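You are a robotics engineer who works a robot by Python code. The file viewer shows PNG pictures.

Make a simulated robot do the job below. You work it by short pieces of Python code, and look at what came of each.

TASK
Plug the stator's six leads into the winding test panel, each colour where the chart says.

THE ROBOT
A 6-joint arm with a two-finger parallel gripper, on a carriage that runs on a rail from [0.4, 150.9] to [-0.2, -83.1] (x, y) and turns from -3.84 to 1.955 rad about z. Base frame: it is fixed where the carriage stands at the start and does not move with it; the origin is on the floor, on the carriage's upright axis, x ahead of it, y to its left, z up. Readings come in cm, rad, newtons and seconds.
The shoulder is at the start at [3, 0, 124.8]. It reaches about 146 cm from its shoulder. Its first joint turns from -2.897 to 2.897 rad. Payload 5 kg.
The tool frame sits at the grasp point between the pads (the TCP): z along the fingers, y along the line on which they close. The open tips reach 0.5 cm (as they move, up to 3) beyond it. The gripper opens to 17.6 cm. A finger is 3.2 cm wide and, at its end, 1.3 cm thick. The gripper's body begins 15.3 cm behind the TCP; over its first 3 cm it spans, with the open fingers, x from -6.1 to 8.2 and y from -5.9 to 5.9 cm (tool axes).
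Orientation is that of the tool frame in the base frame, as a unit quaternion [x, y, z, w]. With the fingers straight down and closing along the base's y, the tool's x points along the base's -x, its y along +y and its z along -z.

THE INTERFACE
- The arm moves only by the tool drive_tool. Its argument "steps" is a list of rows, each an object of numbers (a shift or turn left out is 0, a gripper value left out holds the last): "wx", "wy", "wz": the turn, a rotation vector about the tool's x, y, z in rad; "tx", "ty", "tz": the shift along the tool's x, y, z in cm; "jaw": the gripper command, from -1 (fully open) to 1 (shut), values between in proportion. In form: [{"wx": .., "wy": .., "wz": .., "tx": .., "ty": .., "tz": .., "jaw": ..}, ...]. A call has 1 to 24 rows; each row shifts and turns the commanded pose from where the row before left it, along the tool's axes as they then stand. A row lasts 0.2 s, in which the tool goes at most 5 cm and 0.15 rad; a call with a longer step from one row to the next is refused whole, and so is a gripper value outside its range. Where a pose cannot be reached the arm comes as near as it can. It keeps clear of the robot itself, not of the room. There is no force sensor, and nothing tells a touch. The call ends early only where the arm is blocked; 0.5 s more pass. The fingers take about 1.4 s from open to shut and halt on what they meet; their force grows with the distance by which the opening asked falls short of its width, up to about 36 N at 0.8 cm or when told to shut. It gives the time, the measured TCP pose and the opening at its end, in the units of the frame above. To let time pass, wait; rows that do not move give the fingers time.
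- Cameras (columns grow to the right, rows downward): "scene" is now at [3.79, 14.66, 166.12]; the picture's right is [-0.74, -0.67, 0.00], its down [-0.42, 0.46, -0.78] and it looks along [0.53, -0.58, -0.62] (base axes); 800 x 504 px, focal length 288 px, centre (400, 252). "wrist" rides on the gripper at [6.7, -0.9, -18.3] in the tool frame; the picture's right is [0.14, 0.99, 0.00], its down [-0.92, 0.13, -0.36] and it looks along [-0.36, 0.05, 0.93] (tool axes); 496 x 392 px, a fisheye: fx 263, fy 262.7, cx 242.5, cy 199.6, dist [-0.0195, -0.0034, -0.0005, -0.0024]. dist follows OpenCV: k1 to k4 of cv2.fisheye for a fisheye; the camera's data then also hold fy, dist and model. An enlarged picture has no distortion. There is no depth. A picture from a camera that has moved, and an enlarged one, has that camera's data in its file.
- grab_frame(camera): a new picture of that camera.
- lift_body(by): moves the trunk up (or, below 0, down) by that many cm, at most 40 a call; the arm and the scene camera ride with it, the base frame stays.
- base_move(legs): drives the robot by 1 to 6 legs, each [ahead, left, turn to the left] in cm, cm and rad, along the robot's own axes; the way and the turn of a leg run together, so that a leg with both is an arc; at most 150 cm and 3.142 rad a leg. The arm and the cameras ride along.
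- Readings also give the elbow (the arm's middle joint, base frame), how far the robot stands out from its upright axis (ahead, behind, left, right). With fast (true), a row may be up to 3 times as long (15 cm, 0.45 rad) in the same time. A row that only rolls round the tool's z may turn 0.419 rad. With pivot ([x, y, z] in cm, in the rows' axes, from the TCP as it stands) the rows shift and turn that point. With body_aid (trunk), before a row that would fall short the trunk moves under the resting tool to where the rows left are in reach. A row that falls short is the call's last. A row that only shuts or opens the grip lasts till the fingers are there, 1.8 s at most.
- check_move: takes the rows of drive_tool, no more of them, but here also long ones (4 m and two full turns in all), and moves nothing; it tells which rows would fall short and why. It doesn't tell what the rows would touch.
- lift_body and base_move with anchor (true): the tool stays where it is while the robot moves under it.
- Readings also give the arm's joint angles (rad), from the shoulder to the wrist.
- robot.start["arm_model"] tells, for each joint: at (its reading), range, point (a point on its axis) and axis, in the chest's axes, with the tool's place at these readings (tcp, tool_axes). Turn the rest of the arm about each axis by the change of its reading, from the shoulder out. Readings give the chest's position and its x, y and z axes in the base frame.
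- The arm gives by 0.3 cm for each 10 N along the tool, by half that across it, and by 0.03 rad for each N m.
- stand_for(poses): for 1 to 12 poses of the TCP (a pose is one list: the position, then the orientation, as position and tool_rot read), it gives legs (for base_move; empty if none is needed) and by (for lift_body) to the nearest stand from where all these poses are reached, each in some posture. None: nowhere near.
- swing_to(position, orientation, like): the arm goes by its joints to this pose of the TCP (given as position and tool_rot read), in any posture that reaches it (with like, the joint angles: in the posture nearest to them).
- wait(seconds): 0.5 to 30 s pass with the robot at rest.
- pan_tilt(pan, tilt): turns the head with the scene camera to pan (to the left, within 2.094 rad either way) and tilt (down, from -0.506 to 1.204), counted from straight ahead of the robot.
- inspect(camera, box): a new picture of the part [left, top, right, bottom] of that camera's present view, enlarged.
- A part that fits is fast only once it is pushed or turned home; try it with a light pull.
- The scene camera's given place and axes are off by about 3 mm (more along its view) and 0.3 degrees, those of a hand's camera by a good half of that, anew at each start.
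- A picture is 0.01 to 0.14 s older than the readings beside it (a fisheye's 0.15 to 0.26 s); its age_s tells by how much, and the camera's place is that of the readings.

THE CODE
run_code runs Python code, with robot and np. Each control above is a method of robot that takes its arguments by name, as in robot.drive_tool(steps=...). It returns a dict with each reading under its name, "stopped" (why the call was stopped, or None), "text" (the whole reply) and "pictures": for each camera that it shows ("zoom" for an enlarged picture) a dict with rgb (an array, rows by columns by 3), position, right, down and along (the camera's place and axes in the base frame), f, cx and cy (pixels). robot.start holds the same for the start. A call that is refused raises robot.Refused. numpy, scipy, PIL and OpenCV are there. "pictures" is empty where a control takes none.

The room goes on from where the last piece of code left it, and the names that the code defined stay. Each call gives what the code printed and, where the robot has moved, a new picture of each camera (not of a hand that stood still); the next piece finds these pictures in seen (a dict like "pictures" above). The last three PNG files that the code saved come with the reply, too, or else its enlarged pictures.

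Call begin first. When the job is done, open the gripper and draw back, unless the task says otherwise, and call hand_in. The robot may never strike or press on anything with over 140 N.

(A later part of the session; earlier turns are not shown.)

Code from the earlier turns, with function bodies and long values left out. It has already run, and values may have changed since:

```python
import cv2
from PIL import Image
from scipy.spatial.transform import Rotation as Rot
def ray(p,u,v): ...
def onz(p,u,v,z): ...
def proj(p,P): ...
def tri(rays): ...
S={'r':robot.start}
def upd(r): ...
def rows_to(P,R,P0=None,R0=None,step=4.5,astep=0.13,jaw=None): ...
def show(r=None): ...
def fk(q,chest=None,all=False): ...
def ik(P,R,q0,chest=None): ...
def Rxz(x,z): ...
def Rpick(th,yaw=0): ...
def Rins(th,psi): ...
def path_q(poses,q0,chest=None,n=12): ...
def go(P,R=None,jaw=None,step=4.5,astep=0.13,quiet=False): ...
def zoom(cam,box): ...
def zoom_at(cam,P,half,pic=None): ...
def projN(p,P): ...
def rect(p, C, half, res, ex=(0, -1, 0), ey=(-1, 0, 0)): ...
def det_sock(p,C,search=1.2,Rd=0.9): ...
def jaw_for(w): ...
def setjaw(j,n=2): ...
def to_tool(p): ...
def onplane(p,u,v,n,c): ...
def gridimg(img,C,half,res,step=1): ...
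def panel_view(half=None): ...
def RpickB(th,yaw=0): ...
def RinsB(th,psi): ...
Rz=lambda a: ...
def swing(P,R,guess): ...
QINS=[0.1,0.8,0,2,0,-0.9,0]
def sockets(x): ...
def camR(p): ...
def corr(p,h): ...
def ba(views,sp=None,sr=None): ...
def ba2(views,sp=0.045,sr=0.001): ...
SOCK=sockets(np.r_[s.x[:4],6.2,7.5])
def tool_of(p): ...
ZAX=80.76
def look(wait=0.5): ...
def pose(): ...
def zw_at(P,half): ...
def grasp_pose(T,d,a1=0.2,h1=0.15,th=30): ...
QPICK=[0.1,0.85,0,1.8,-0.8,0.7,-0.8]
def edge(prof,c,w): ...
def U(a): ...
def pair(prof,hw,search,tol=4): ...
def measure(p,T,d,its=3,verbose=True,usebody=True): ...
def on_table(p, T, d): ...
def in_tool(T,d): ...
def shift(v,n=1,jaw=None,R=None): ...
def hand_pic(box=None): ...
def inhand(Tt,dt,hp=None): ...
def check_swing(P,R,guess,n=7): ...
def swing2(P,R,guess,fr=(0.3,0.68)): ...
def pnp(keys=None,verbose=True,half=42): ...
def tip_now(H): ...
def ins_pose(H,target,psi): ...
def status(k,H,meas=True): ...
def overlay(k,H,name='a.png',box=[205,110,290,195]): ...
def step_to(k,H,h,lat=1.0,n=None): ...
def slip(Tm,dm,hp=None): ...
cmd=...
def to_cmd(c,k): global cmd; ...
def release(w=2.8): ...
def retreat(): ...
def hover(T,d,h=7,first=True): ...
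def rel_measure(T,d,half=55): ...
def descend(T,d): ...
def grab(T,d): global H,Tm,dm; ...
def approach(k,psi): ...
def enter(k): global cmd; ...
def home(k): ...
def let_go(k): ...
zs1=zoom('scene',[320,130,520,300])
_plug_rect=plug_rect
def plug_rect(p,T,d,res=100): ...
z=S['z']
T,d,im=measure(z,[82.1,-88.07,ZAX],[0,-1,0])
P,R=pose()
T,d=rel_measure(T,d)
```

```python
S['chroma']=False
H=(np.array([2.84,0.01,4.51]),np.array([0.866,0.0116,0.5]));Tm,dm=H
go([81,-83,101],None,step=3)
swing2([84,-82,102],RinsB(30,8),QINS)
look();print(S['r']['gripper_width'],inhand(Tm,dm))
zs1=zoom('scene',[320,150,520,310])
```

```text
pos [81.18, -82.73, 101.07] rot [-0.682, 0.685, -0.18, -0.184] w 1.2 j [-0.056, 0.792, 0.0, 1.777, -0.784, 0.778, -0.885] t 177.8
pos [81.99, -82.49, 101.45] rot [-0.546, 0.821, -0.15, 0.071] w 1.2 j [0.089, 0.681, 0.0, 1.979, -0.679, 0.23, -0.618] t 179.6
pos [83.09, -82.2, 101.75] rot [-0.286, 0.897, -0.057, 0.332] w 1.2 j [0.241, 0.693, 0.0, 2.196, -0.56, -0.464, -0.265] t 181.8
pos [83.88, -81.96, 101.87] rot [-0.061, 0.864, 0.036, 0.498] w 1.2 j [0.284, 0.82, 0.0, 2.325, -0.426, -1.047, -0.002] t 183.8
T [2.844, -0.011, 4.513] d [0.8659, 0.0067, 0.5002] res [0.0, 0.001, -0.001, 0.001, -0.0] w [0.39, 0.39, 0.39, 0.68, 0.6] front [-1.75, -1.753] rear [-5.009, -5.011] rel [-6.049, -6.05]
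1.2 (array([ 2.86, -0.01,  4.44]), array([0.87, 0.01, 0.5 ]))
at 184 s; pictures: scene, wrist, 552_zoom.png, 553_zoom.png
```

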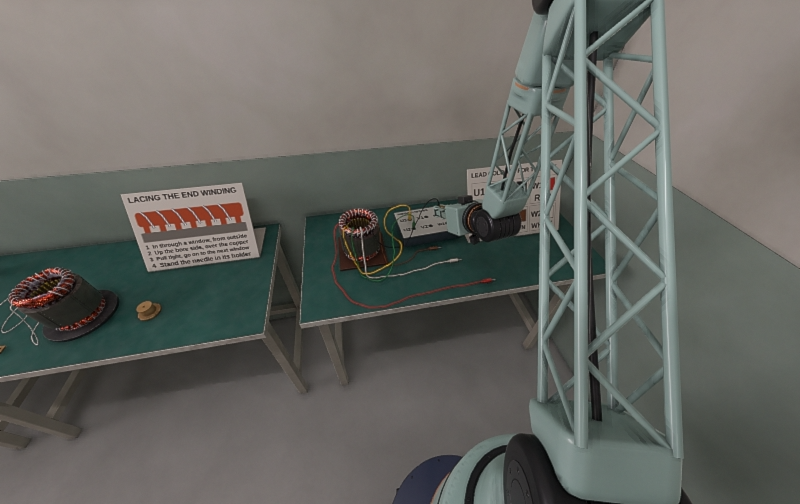

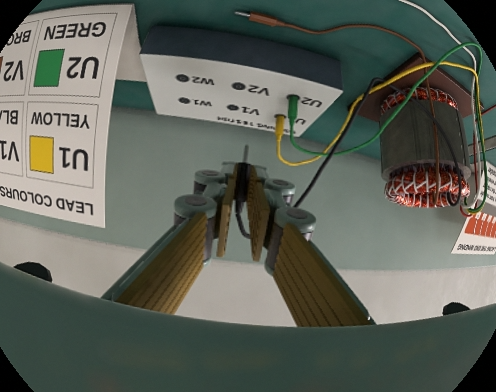

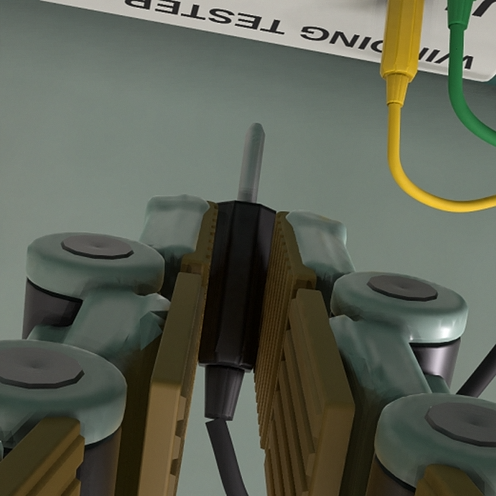

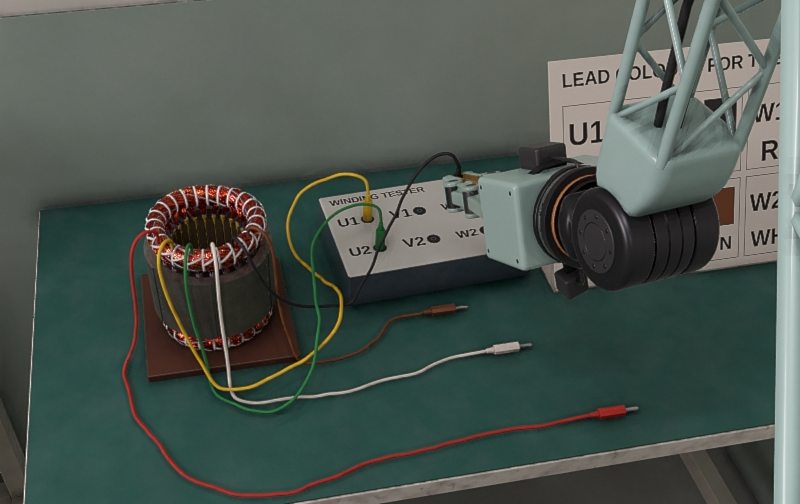

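```python
H=(np.array([2.85,-0.01,4.48]),np.array([0.8659,0.0067,0.5002]));Tm,dm=np.array([2.844,-0.011,4.513]),H[1]
go(*ins_pose(H,SOCK['V1']+[-4,-1,8],8),step=2,quiet=True)
go(*ins_pose(H,SOCK['V1']+[0,0,5],8),step=2,quiet=True);status('V1',H);print(inhand(Tm,dm))
zs1=zoom('scene',[320,150,520,310])
```

```text
tip-sock [-0.085, -0.008, 5.077] dir [0.001, -0.003, -1.0] w 1.2
T [2.843, -0.045, 4.514] d [0.8658, 0.0009, 0.5004] res [-0.005, -0.001, 0.025, -0.001, 0.0] w [0.34, 0.34, 0.29, 0.68, 0.6] front [-1.751, -1.749] rear [-5.071, -5.081] rel [-6.048, -6.051]
(array([ 2.85, -0.05,  4.44]), array([0.87, 0.  , 0.5 ]))
at 188 s; pictures: scene, wrist, 564_zoom.png, 565_zoom.png, 566_zoom.png
```

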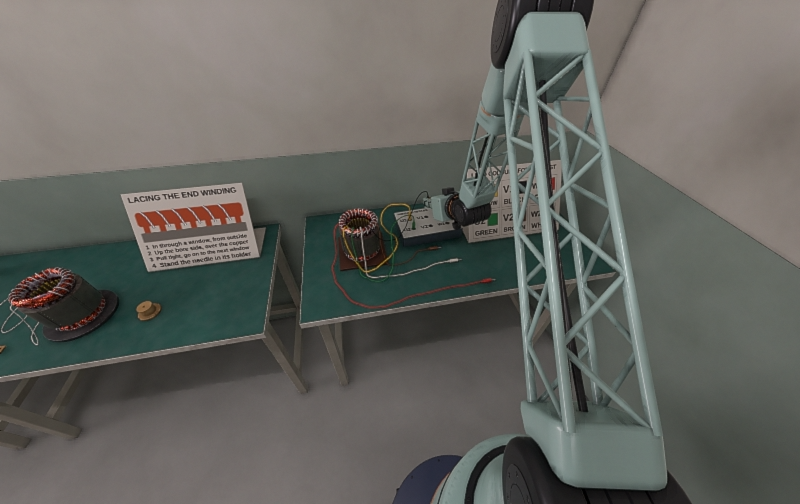

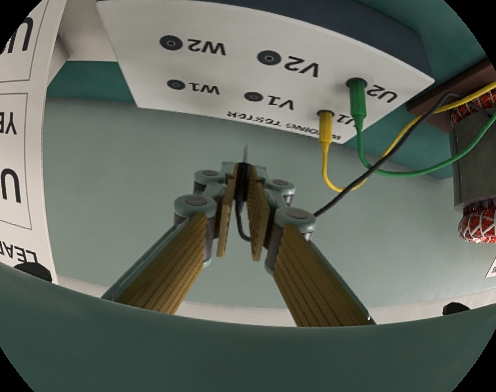

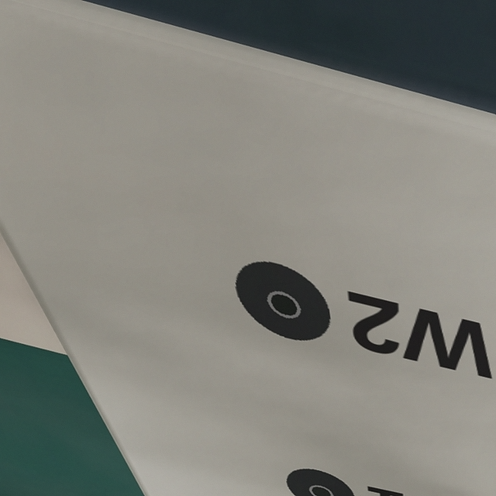

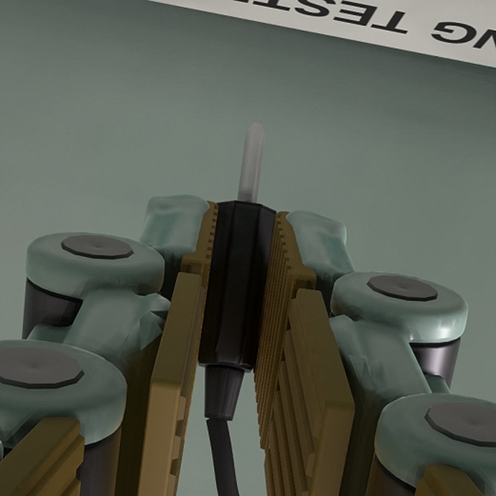

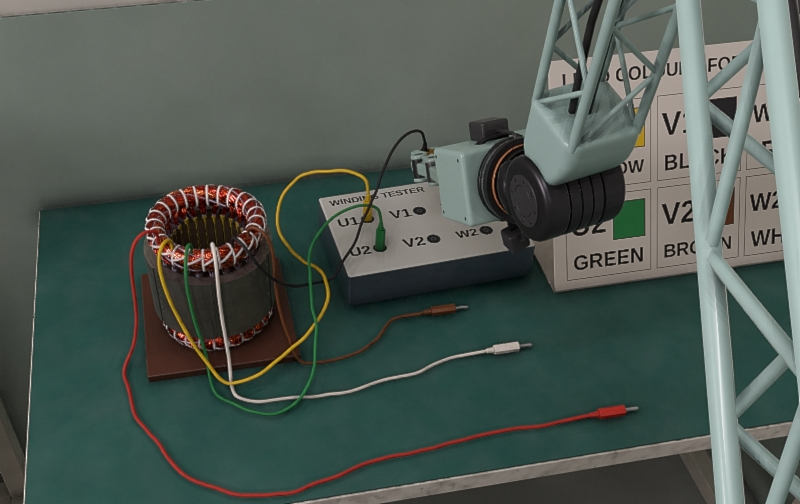

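```python
H=(np.array([2.85,-0.025,4.48]),np.array([0.8659,0.004,0.5002]))
go(*ins_pose(H,SOCK['V1']+[0,0,1.0],8),step=1,quiet=True);status('V1',H);step_to('V1',H,0.35);pnp();overlay('V1',H);
```

```text
tip-sock [-0.096, 0.003, 0.974] dir [-0.004, -0.004, -1.0] w 1.2
tip-sock [0.032, -0.037, 0.296] dir [-0.005, -0.004, -1.0] w 1.2
pnp ['U1', 'V1', 'W1', 'U2', 'V2', 'W2'] h [0.0285, 0.1039, 0.0337, -0.0011, -0.001, -0.0015] res px [-0.2, -0.2, 0.2, 0.4, -0.1, 0.0, 0.0, -0.1, 0.1, 0.0, 0.0, -0.1]
at 191 s; pictures: scene, wrist, a.png
```

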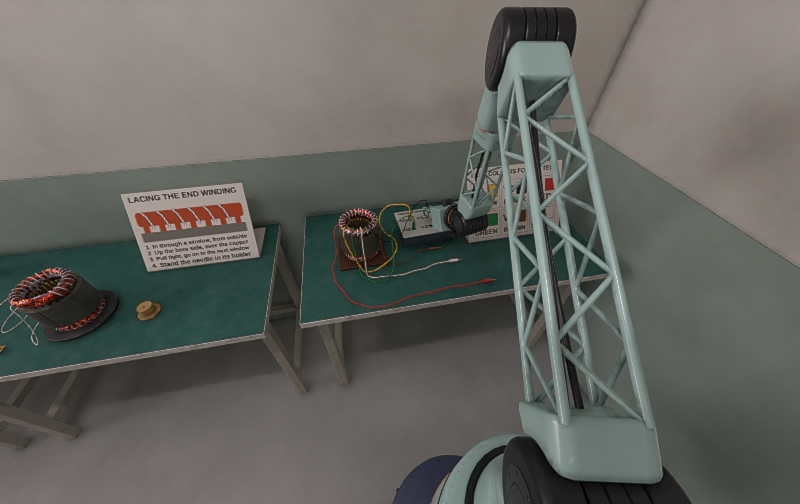

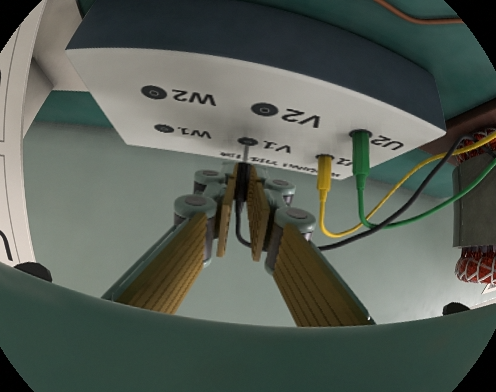

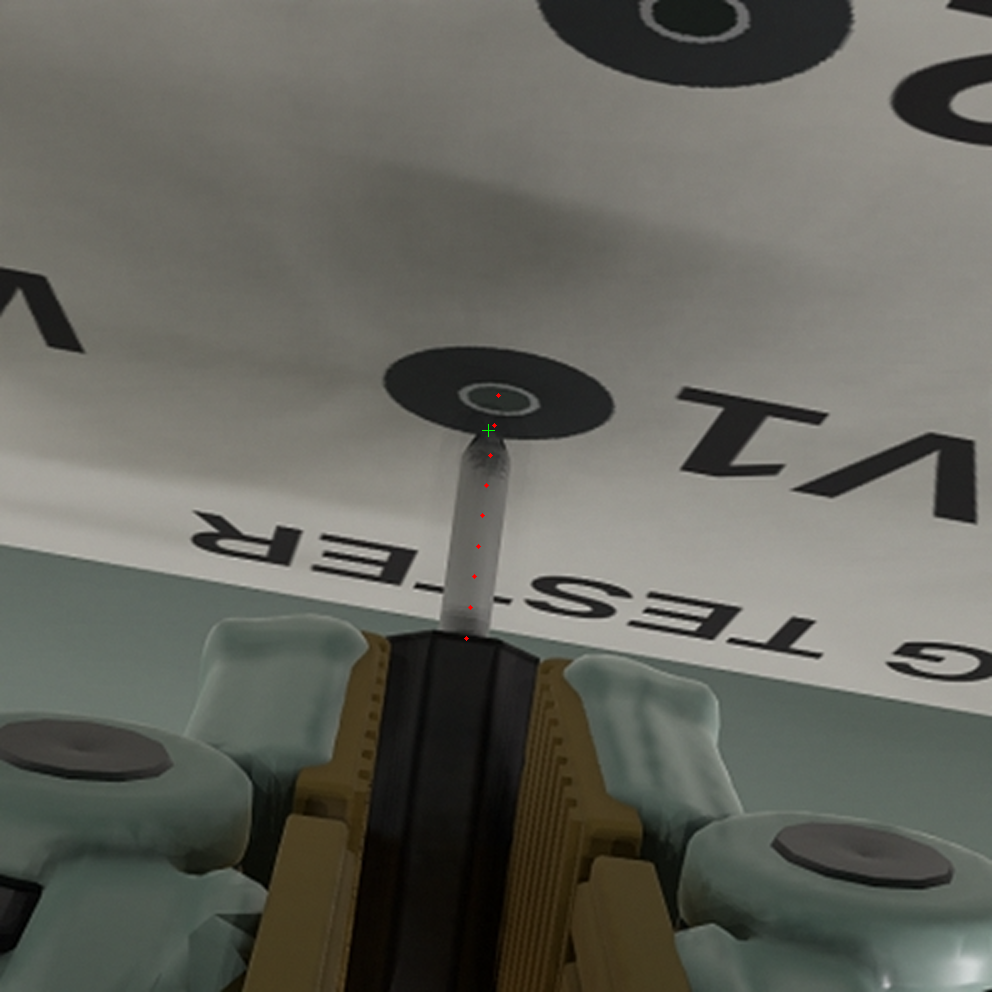

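```python
if enter('V1'):
    Image.open('a.png').save('b.png')
    if tip_now(H)[0][2]-SOCK['V1'][2]<-0.33: home('V1')
```

```text
tip-sock [-0.054, 0.079, 0.195] dir [-0.006, -0.005, -1.0] w 1.2
not aligned
at 192 s; pictures: scene, wrist, 600_zoom.png, 601_zoom.png, 602_zoom.png
```

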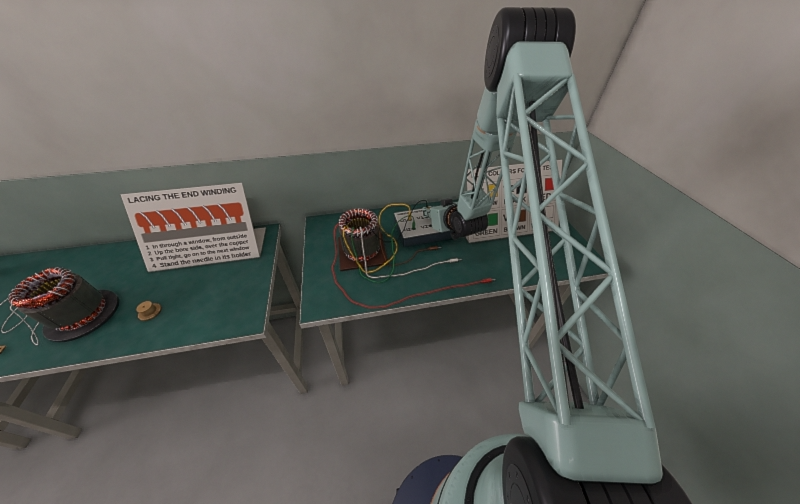

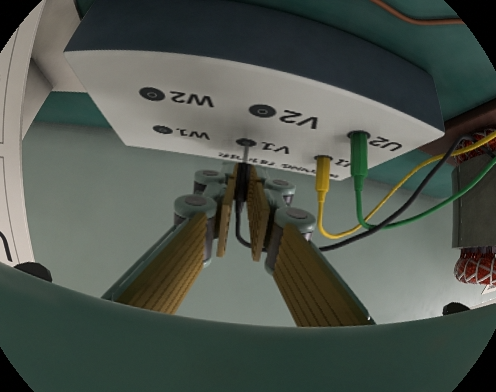

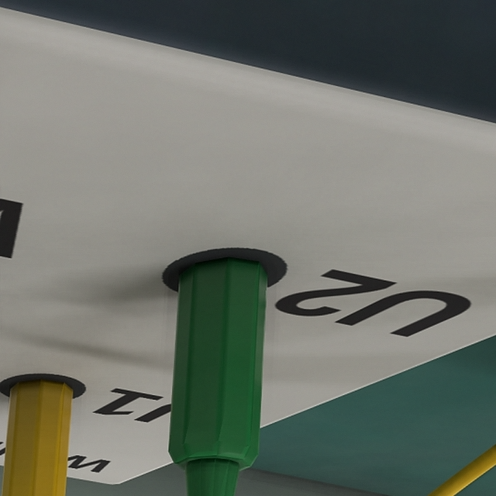

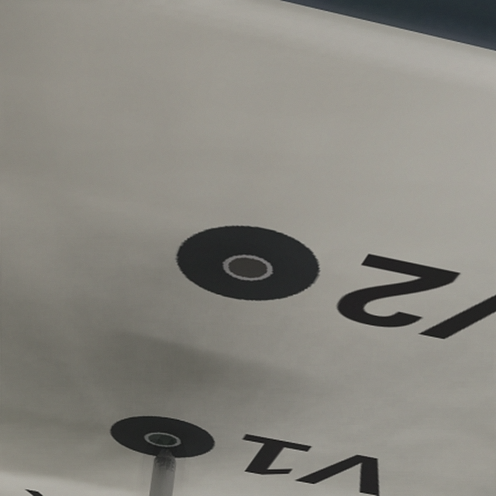

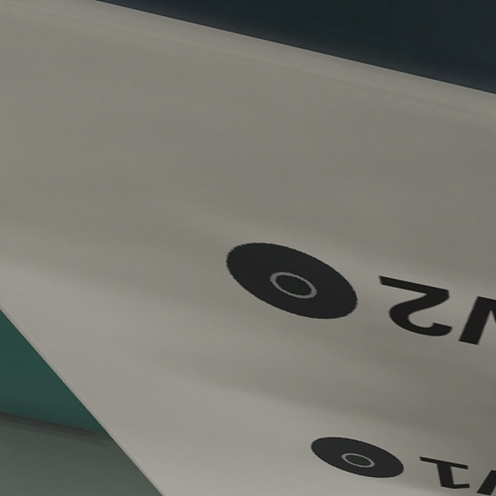

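```python
def enter(k):
    global cmd
    for i in range(5):
        e=tip_now(H)[0]-SOCK[k]
        if np.linalg.norm(e[:2])<0.06 and e[2]<0.4: break
        step_to(k,H,0.2,lat=0.6)
    else: print('not aligned');return False
    step_to(k,H,-0.5,lat=0.5);cmd=-0.5;overlay(k,H,'b.png');return True
if enter('V1') and tip_now(H)[0][2]-SOCK['V1'][2]<-0.33: home('V1')
```

```text
tip-sock [0.045, 0.06, 0.206] dir [-0.005, -0.004, -1.0] w 1.2
tip-sock [0.024, -0.04, 0.202] dir [-0.004, -0.004, -1.0] w 1.2
tip-sock [-0.024, -0.013, -0.523] dir [-0.003, -0.004, -1.0] w 1.2
([-6.047, -6.05], [-5.074, -4.924, -5.078])
cmd -1.0 tip-sock [-0.032, -0.012, -1.01] dir [0.001, -0.003, -1.0] w 1.2
cmd -1.5 tip-sock [-0.027, -0.011, -1.289] dir [0.003, -0.002, -1.0] w 1.2
cmd -1.9 tip-sock [-0.021, -0.014, -1.724] dir [0.004, -0.002, -1.0] w 1.2
cmd -2.2 tip-sock [-0.021, -0.012, -1.822] dir [0.007, -0.001, -1.0] w 1.2
cmd -2.45 tip-sock [-0.014, -0.014, -1.825] dir [0.011, -0.001, -1.0] w 1.2
cmd -1.85 tip-sock [-0.028, -0.017, -1.821] dir [-0.001, -0.002, -1.0] w 1.2
cmd -1.65 tip-sock [-0.035, -0.016, -1.813] dir [-0.007, -0.004, -1.0] w 1.2
cmd -2.35 tip-sock [-0.009, -0.014, -1.824] dir [0.005, -0.002, -1.0] w 1.2
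cmd -1.87 tip-sock [-0.023, -0.02, -1.818] dir [-0.003, -0.003, -1.0] w 1.2
([-6.049, -6.051], [-5.074, -4.928, -5.08])
at 206 s; pictures: scene, wrist, b.png, a.png
```

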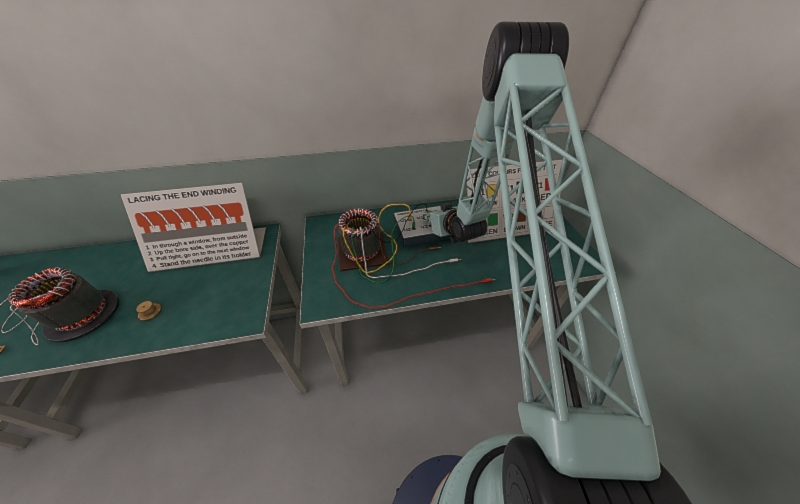

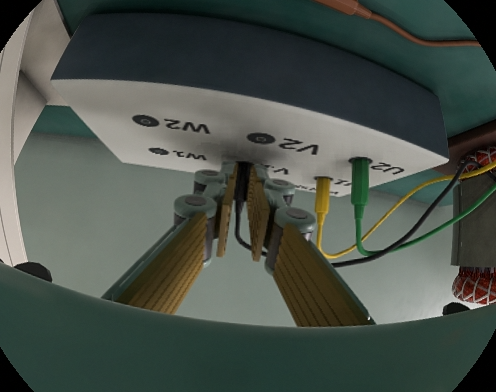

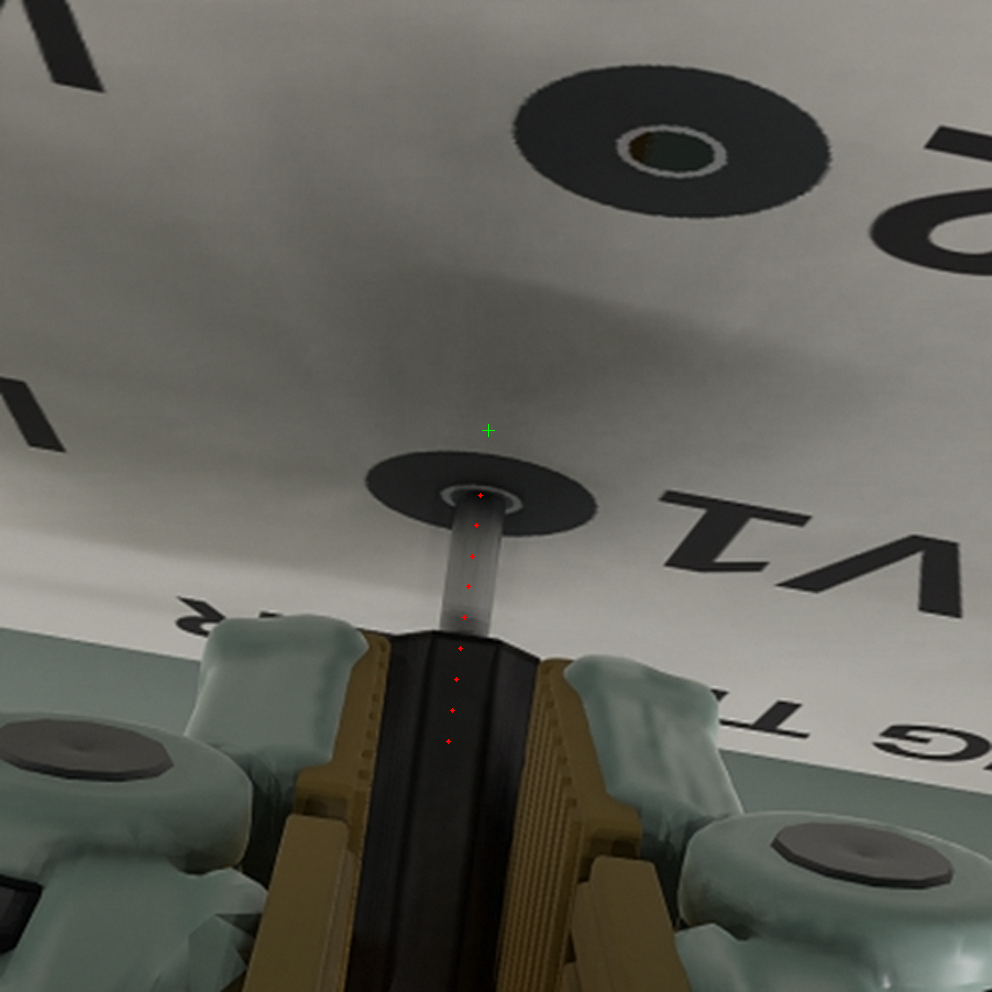

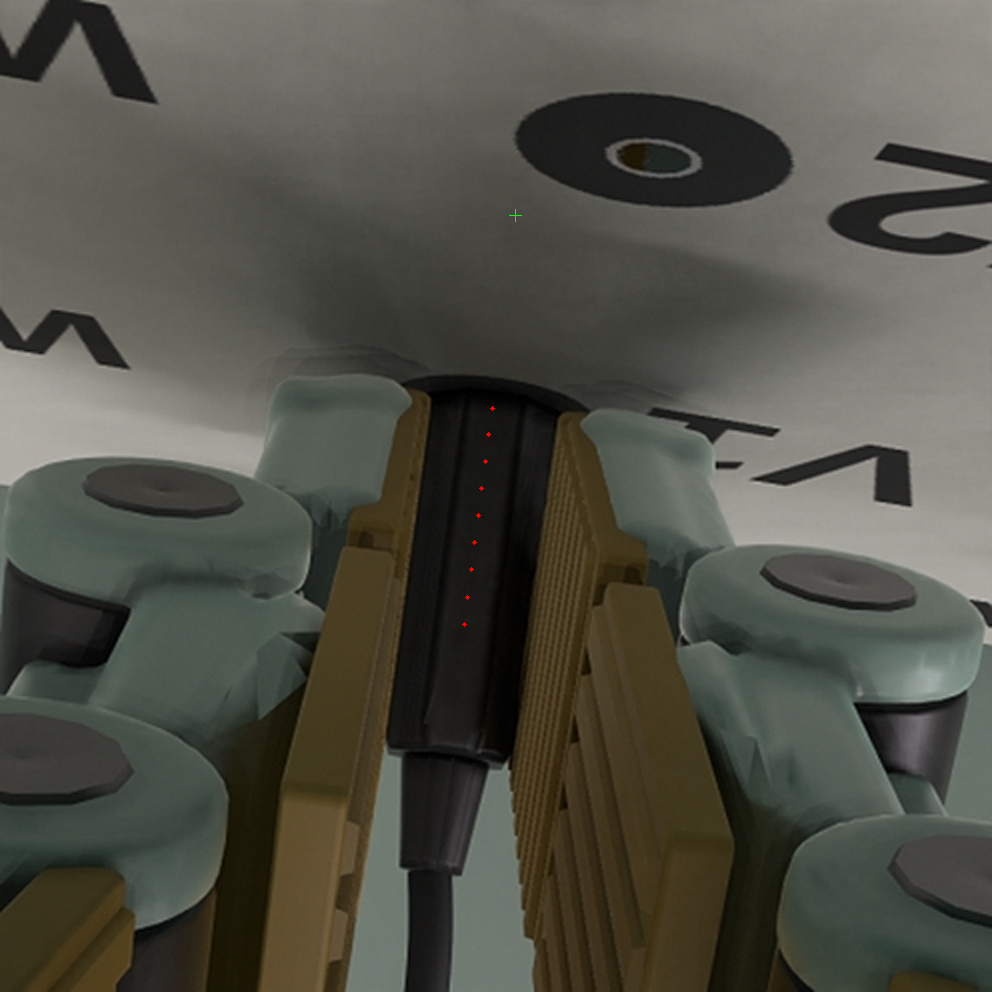

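```python
let_go('V1');retreat()
setjaw(jaw_for(2.6),0)
Pg,Rg=grasp_pose([86.25,-85.1,ZAX],[0,-1,0])
swing2(Pg+[-3,-1,20],Rg,QPICK)
look();pnp()
z=zw_at([87,-80,83],70);S['z']=z
C=np.array([89,-80,86.1]);a=gridimg(rect(z,C,(10,6),45),C,(10,6),45)
C=np.array([86,-80,ZAX]);b=gridimg(rect(z,C,(10,6),45),C,(10,6),45)
Image.fromarray(np.vstack([a,b])).save('a.png')
zs1=zoom('scene',[320,150,520,310]);Image.fromarray(zs1['rgb']).save('b.png')
```

```text
2.79
pos [81.07, -81.89, 106.5] rot [-0.281, 0.893, -0.066, 0.345] w 2.57 j [0.241, 0.607, 0.0, 2.257, -0.539, -0.468, -0.278] t 215.0
pos [82.04, -81.66, 104.71] rot [-0.541, 0.821, -0.158, 0.086] w 2.57 j [0.08, 0.632, 0.0, 1.993, -0.663, 0.232, -0.62] t 217.1
pos [83.11, -81.52, 103.17] rot [-0.683, 0.683, -0.181, -0.183] w 2.57 j [-0.073, 0.789, 0.0, 1.723, -0.744, 0.827, -0.929] t 219.2
skip U1 (36, np.float64(0.917), np.float64(0.002))
skip U2 None
pnp ['V1', 'W1', 'V2', 'W2'] h [-0.0324, 0.0261, 0.0077, -0.0001, -0.0, -0.0003] res px [0.2, 0.2, -0.1, -0.1, -0.3, -0.1, 0.1, -0.0]
at 220 s; pictures: scene, wrist, c.png, a.png, b.png
```

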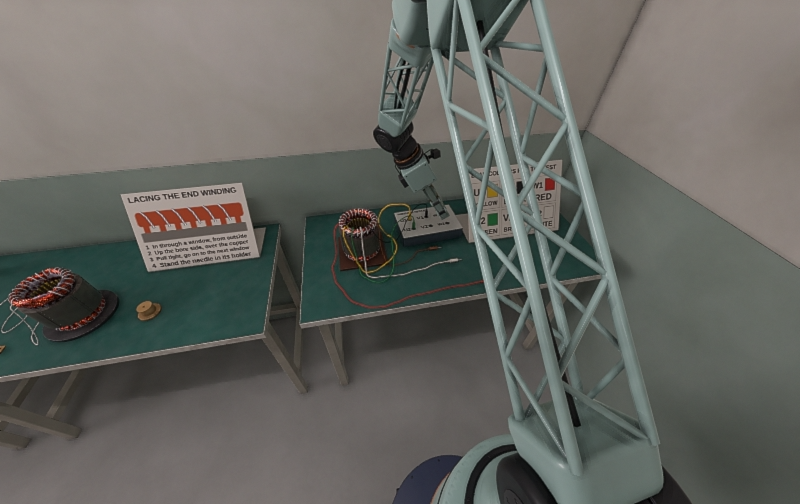

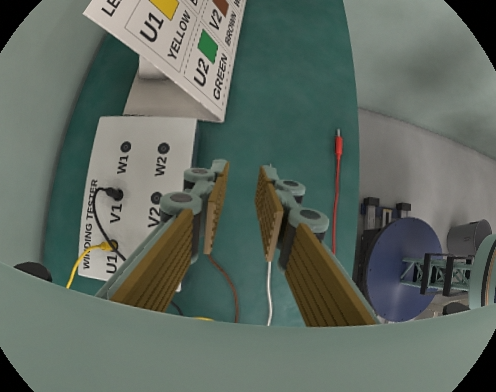

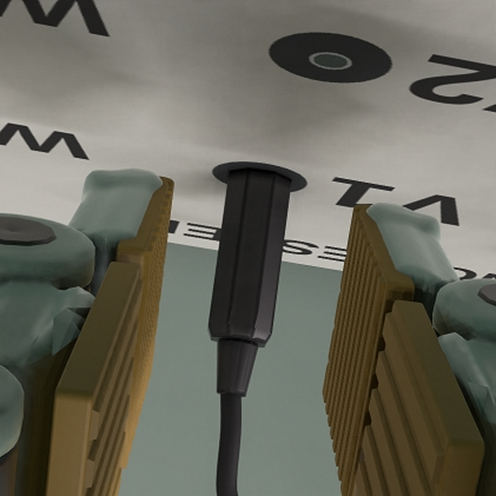

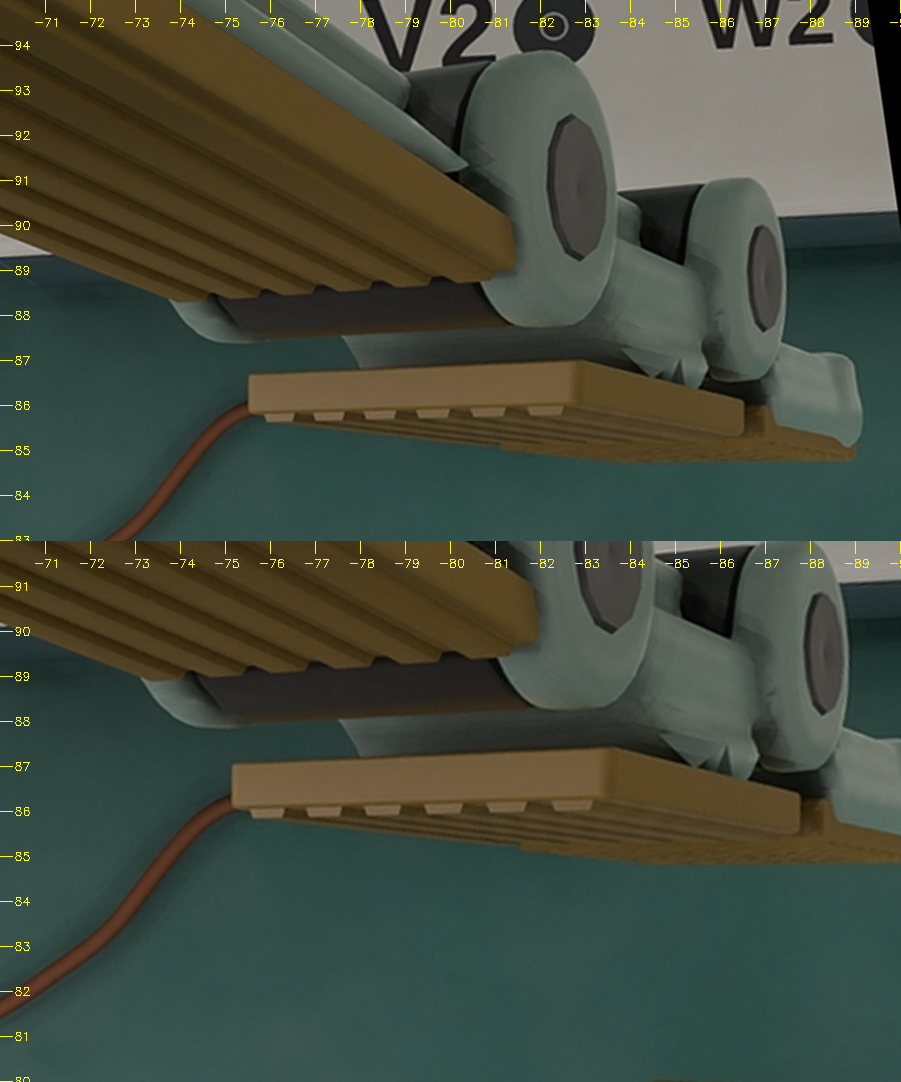

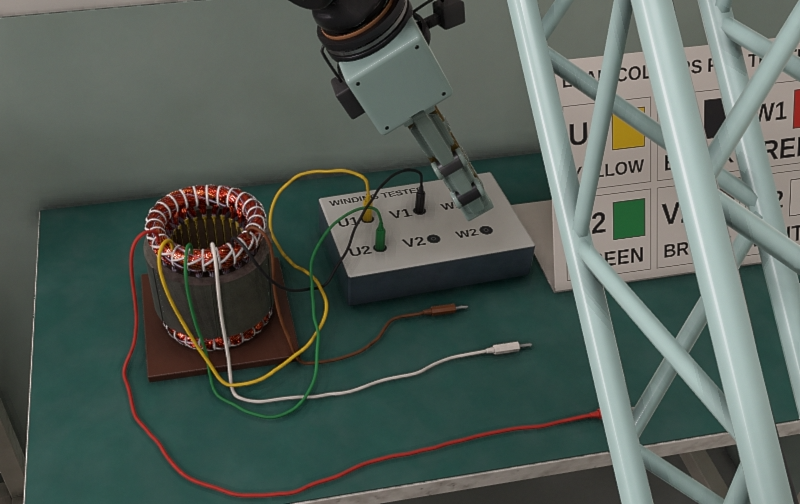

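```python
Rl=Rot.from_euler('y',-8,degrees=True)*RpickB(0)
def lean_pose(T,d,h,off=0.35):
    c=np.array(T)-3.4*np.array(d);c[0]-=off;c[2]=ZAX-0.6+h
    return c-Rl.apply([0,-0.04,2.62])
T,d=np.array([86.25,-85.1,ZAX]),np.array([0,-1.,0])
go(lean_pose(T,d,9)+[-1.2,0,0],Rl,step=3)
look();pnp();z=corr(zw_at(T-2.8*d,48),S['h'])
T,d,im=measure(z,T,d);T,d=on_table(z,T,d)
t=to_tool(S['w']);print('knuckle',[onplane(t,u,v,[1,0,0],2.0) for u,v in[(182.5,174),(159,202)]])
z=corr(zw_at([89,-82,86],60),S['h']);C=np.array([90,-82,86.1]);a=gridimg(rect(z,C,(8,3),50),C,(8,3),50)
Image.fromarray(np.vstack([im,a])).save('a.png')
```

```text
pos [84.42, -81.49, 91.92] rot [-0.705, 0.706, -0.054, 0.048] w 2.57 j [0.138, 0.848, 0.0, 1.812, 0.037, 0.339, -1.744] t 221.3
skip U1 (43, np.float64(0.915), np.float64(0.003))
skip U2 None
pnp ['V1', 'W1', 'V2', 'W2'] h [-0.0331, 0.0201, -0.026, -0.0002, -0.0005, 0.0003] res px [0.0, 0.1, -0.1, -0.0, -0.1, -0.0, 0.1, 0.0]
T [86.289, -85.115, 80.765] d [-0.0031, -1.0, -0.0004] res [-0.003, -0.002, -0.003, 0.005, 0.019, 0.003, -0.008] w [0.39, 0.39, 0.39, 1.24, 1.21, 0.69, 0.59] front [-1.814, -1.849] rear [-5.042, -5.058] rel [-6.018, -6.009]
knuckle [array([ 2.  , -3.86, -3.84]), array([ 2.  , -3.94, -8.31])]
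at 222 s; pictures: scene, wrist, a.png
```

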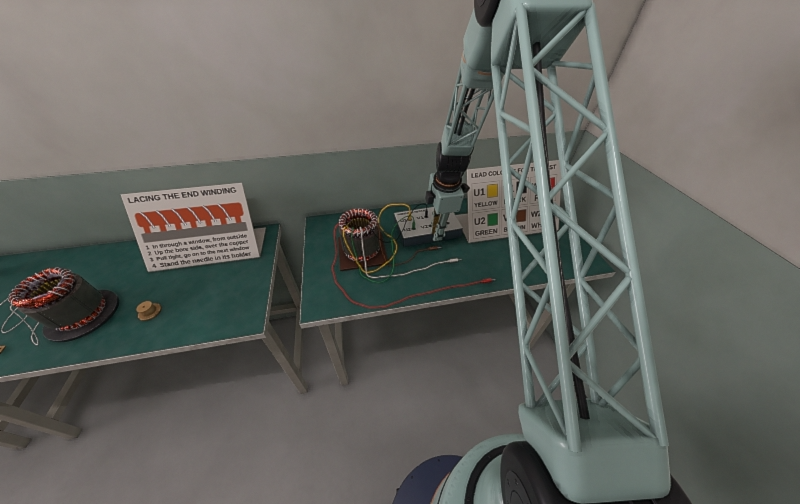

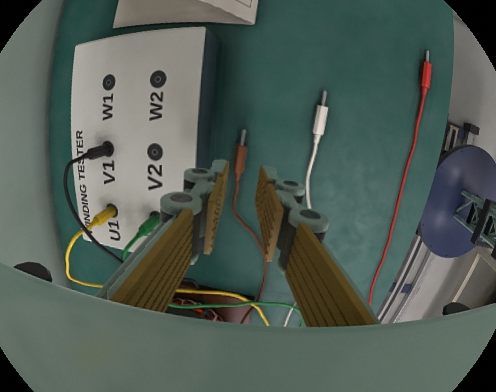

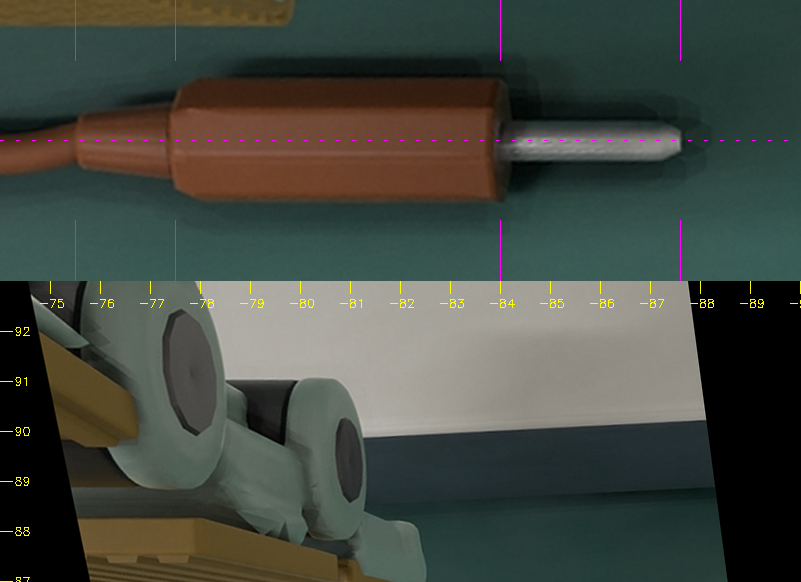

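```python
go(lean_pose(T,d,3)+[-0.1,0,0],Rl,step=1.5);look();pnp(verbose=False);print(pose()[0]-lean_pose(T,d,3))
go(lean_pose(T,d,0.42),Rl,step=0.8);look();pnp(verbose=False);print(pose()[0]-lean_pose(T,d,0.42))
z=zoom('wrist',[150,110,310,270])
```

```text
pos [85.41, -81.83, 85.64] rot [0.706, -0.705, 0.048, -0.047] w 2.57 j [0.14, 0.939, 0.0, 1.77, 0.058, 0.3, -1.765] t 223.3
[-0.21 -0.07 -0.01]
pos [85.52, -81.68, 83.2] rot [-0.705, 0.706, -0.046, 0.05] w 2.57 j [0.141, 0.974, 0.0, 1.761, 0.096, 0.272, -1.803] t 225.0
[-0.04  0.08  0.  ]
at 225 s; pictures: scene, wrist, 769_zoom.png, 770_zoom.png, 771_zoom.png
```

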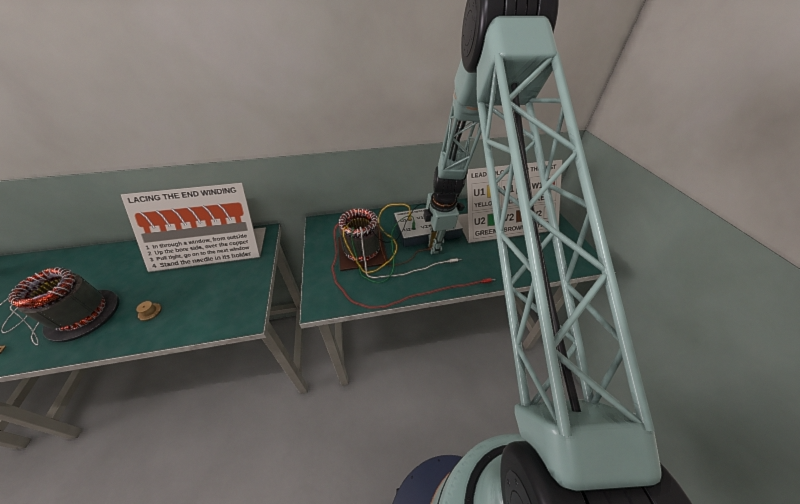

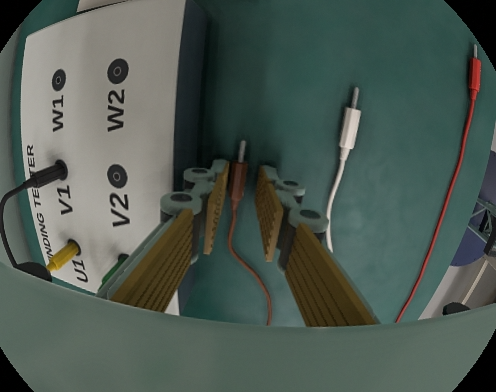

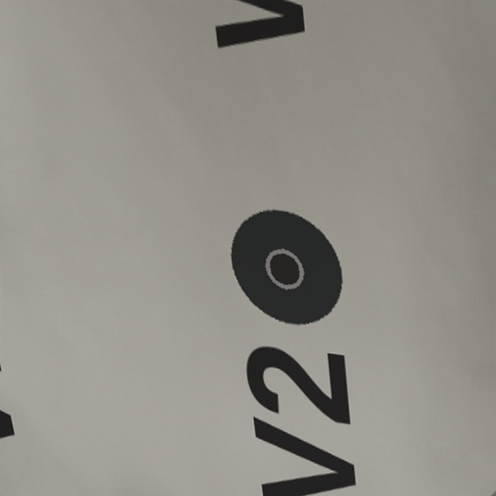

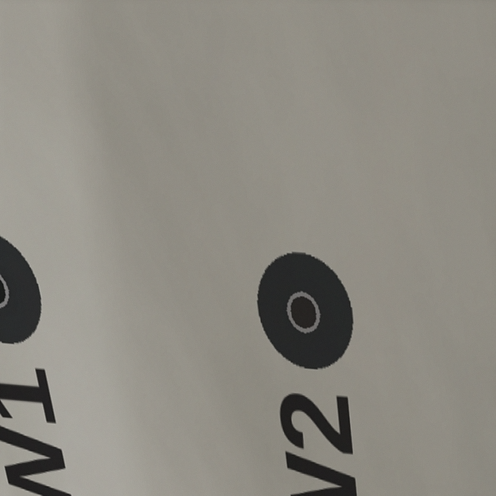

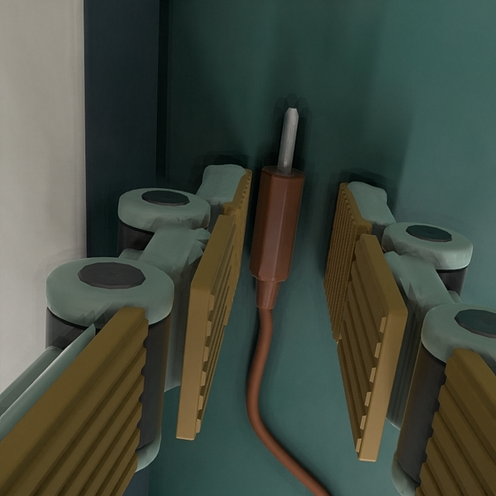

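```python
print(setjaw(jaw_for(1.8),1));shift([0.1,0,-0.18]);print(setjaw(jaw_for(0.8),2))
look();za_=zoom('wrist',[190,120,300,230])
shift([-0.1,0,0.5],2)
shift([-4.4,0,0],6);look();zb_=zoom('wrist',[190,120,300,230]);print(S['r']['gripper_width'])
```

```text
1.76
1.23
1.23
at 231 s; pictures: scene, wrist, 778_zoom.png, 783_zoom.png
```

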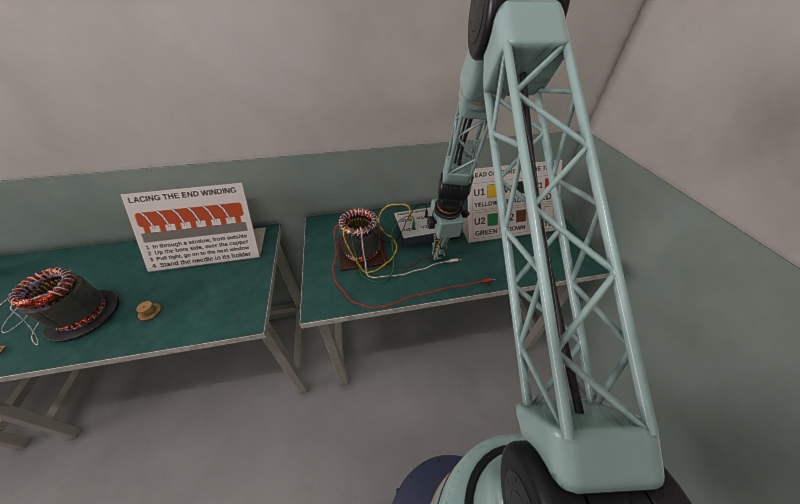

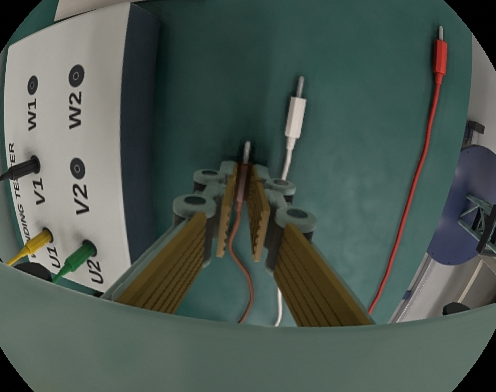

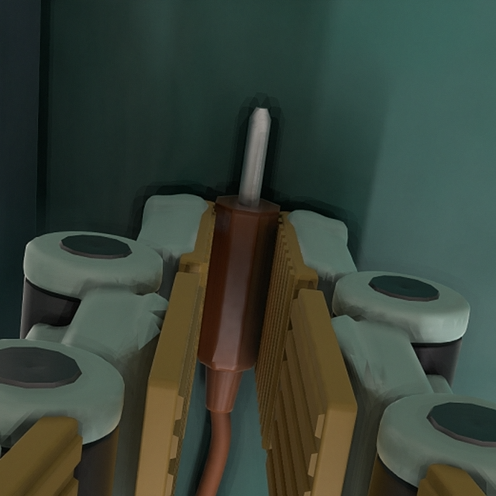

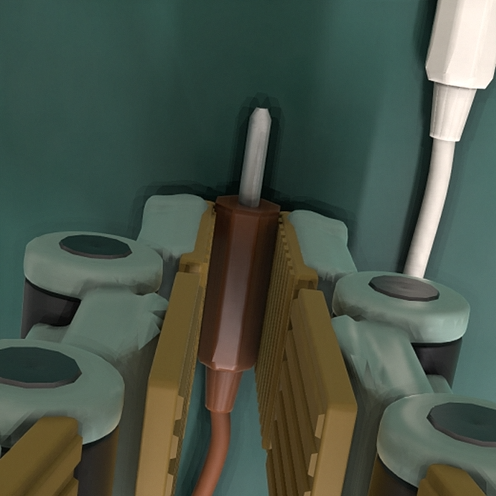

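```python
pnp(verbose=False);P,R=pose();c=P+R.apply([0,-0.04,2.45]);print(c)
R0=RpickB(0);c2=np.array([82.4,c[1],c[2]])
go(c2-R0.apply([0,-0.04,2.45]),R0,step=0.5,astep=0.05);look();pnp(verbose=False)
P,R=pose();c=P+R.apply([0,-0.04,2.45]);print(c)
shift([0,0,80.16+0.40-c[2]],2)
print(setjaw(jaw_for(1.7),1));print(setjaw(jaw_for(2.6),1))
shift([0,0,6],4)
T,d=np.array([82.4,-85.1,ZAX]),np.array([0,-1.,0])
Pg,Rg=grasp_pose(T,d);go(Pg+[0,0,7],Rg,step=2,astep=0.08)
look();z=zw_at(T-2.8*d,48);S['z']=z
T,d,im=measure(z,T,d);T,d=on_table(z,T,d);Image.fromarray(im).save('a.png')
```

```text
[ 81.45 -81.71  81.12]
pos [82.37, -81.61, 83.57] rot [-0.707, 0.707, 0.0, 0.001] w 1.23 j [0.138, 0.976, 0.0, 1.728, 0.005, 0.438, -1.716] t 232.4
[ 82.46 -81.72  81.15]
1.74
2.64
pos [82.44, -80.68, 90.2] rot [-0.683, 0.684, -0.18, -0.182] w 2.64 j [-0.082, 0.942, 0.0, 1.744, -0.864, 0.705, -0.745] t 238.2
T [82.379, -85.273, 80.761] d [-0.0129, -0.9999, 0.0004] res [0.001, 0.002, 0.002, -0.003, -0.004, 0.0, 0.001] w [0.39, 0.39, 0.39, 1.22, 1.22, 0.7, 0.62] front [-1.756, -1.764] rear [-5.059, -5.004] rel [-6.037, -6.02]
at 239 s; pictures: scene, wrist, a.png
```

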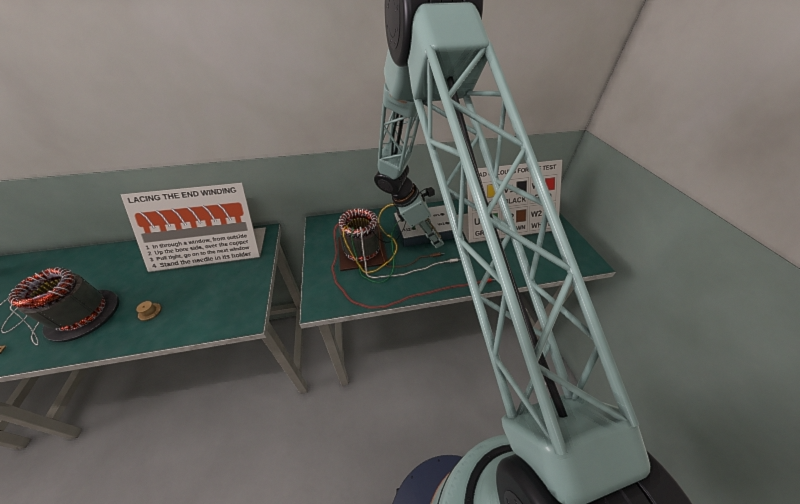

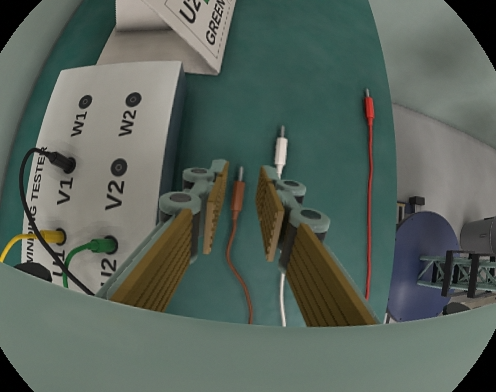

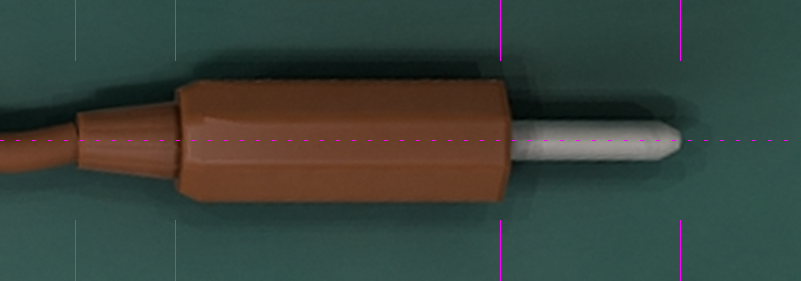

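```python
T,d=descend(T,d)
e=grasp_pose(T,d,h1=0.13)[0]-pose()[0]
if e[2]<-0.12:
    shift(e+[0,0,-0.04]);T,d=rel_measure(T,d);print('left',grasp_pose(T,d,h1=0.13)[0]-pose()[0],'tool',in_tool(T,d))
grab(T,d)
```

```text
T [82.508, -85.152, 80.755] d [-0.0134, -0.9999, 0.0] res [0.001, 0.002, 0.002, -0.004, -0.004, 0.002, 0.0] w [0.39, 0.39, 0.39, 1.22, 1.22, 0.69, 0.61] front [-1.733, -1.732] rear [-5.04, -5.041] rel [-6.008, -6.003]
corr [ 0.11  0.04 -1.12]
T [82.371, -85.256, 80.673] d [-0.0146, -0.9999, 0.0] res [0.001, 0.0, 0.002, -0.003, -0.001, 0.0, 0.001] w [0.39, 0.39, 0.39, 1.23, 1.23, 0.7, 0.61] front [-1.734, -1.738] rear [-5.07, -5.071] rel [-6.045, -6.043]
left [ 0.01 -0.   -0.01] tool (array([ 2.77, -0.07,  4.47]), array([ 0.86, -0.01,  0.5 ]))
width 1.22
T [2.862, -0.064, 4.526] d [0.8636, -0.0045, 0.5042] res [-0.0, 0.0, 0.0, -0.001, 0.0] w [0.39, 0.39, 0.39, 0.7, 0.61] front [-1.801, -1.733] rear [-5.062, -5.063] rel [-6.033, -6.017]
on table (array([ 2.86, -0.06,  4.54]), array([ 0.86, -0.  ,  0.5 ]))
T [2.859, -0.061, 4.543] d [0.8636, -0.0041, 0.5042] res [0.0, -0.001, 0.001, -0.001, 0.001] w [0.39, 0.39, 0.39, 0.67, 0.59] front [-1.74, -1.743] rear [-4.984, -4.987] rel [-6.021, -6.035]
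lifted (array([ 2.86, -0.06,  4.55]), array([ 0.86, -0.  ,  0.5 ])) 1.22
at 246 s; pictures: scene, wrist, 815_zoom.png, 820_zoom.png, 824_zoom.png
```

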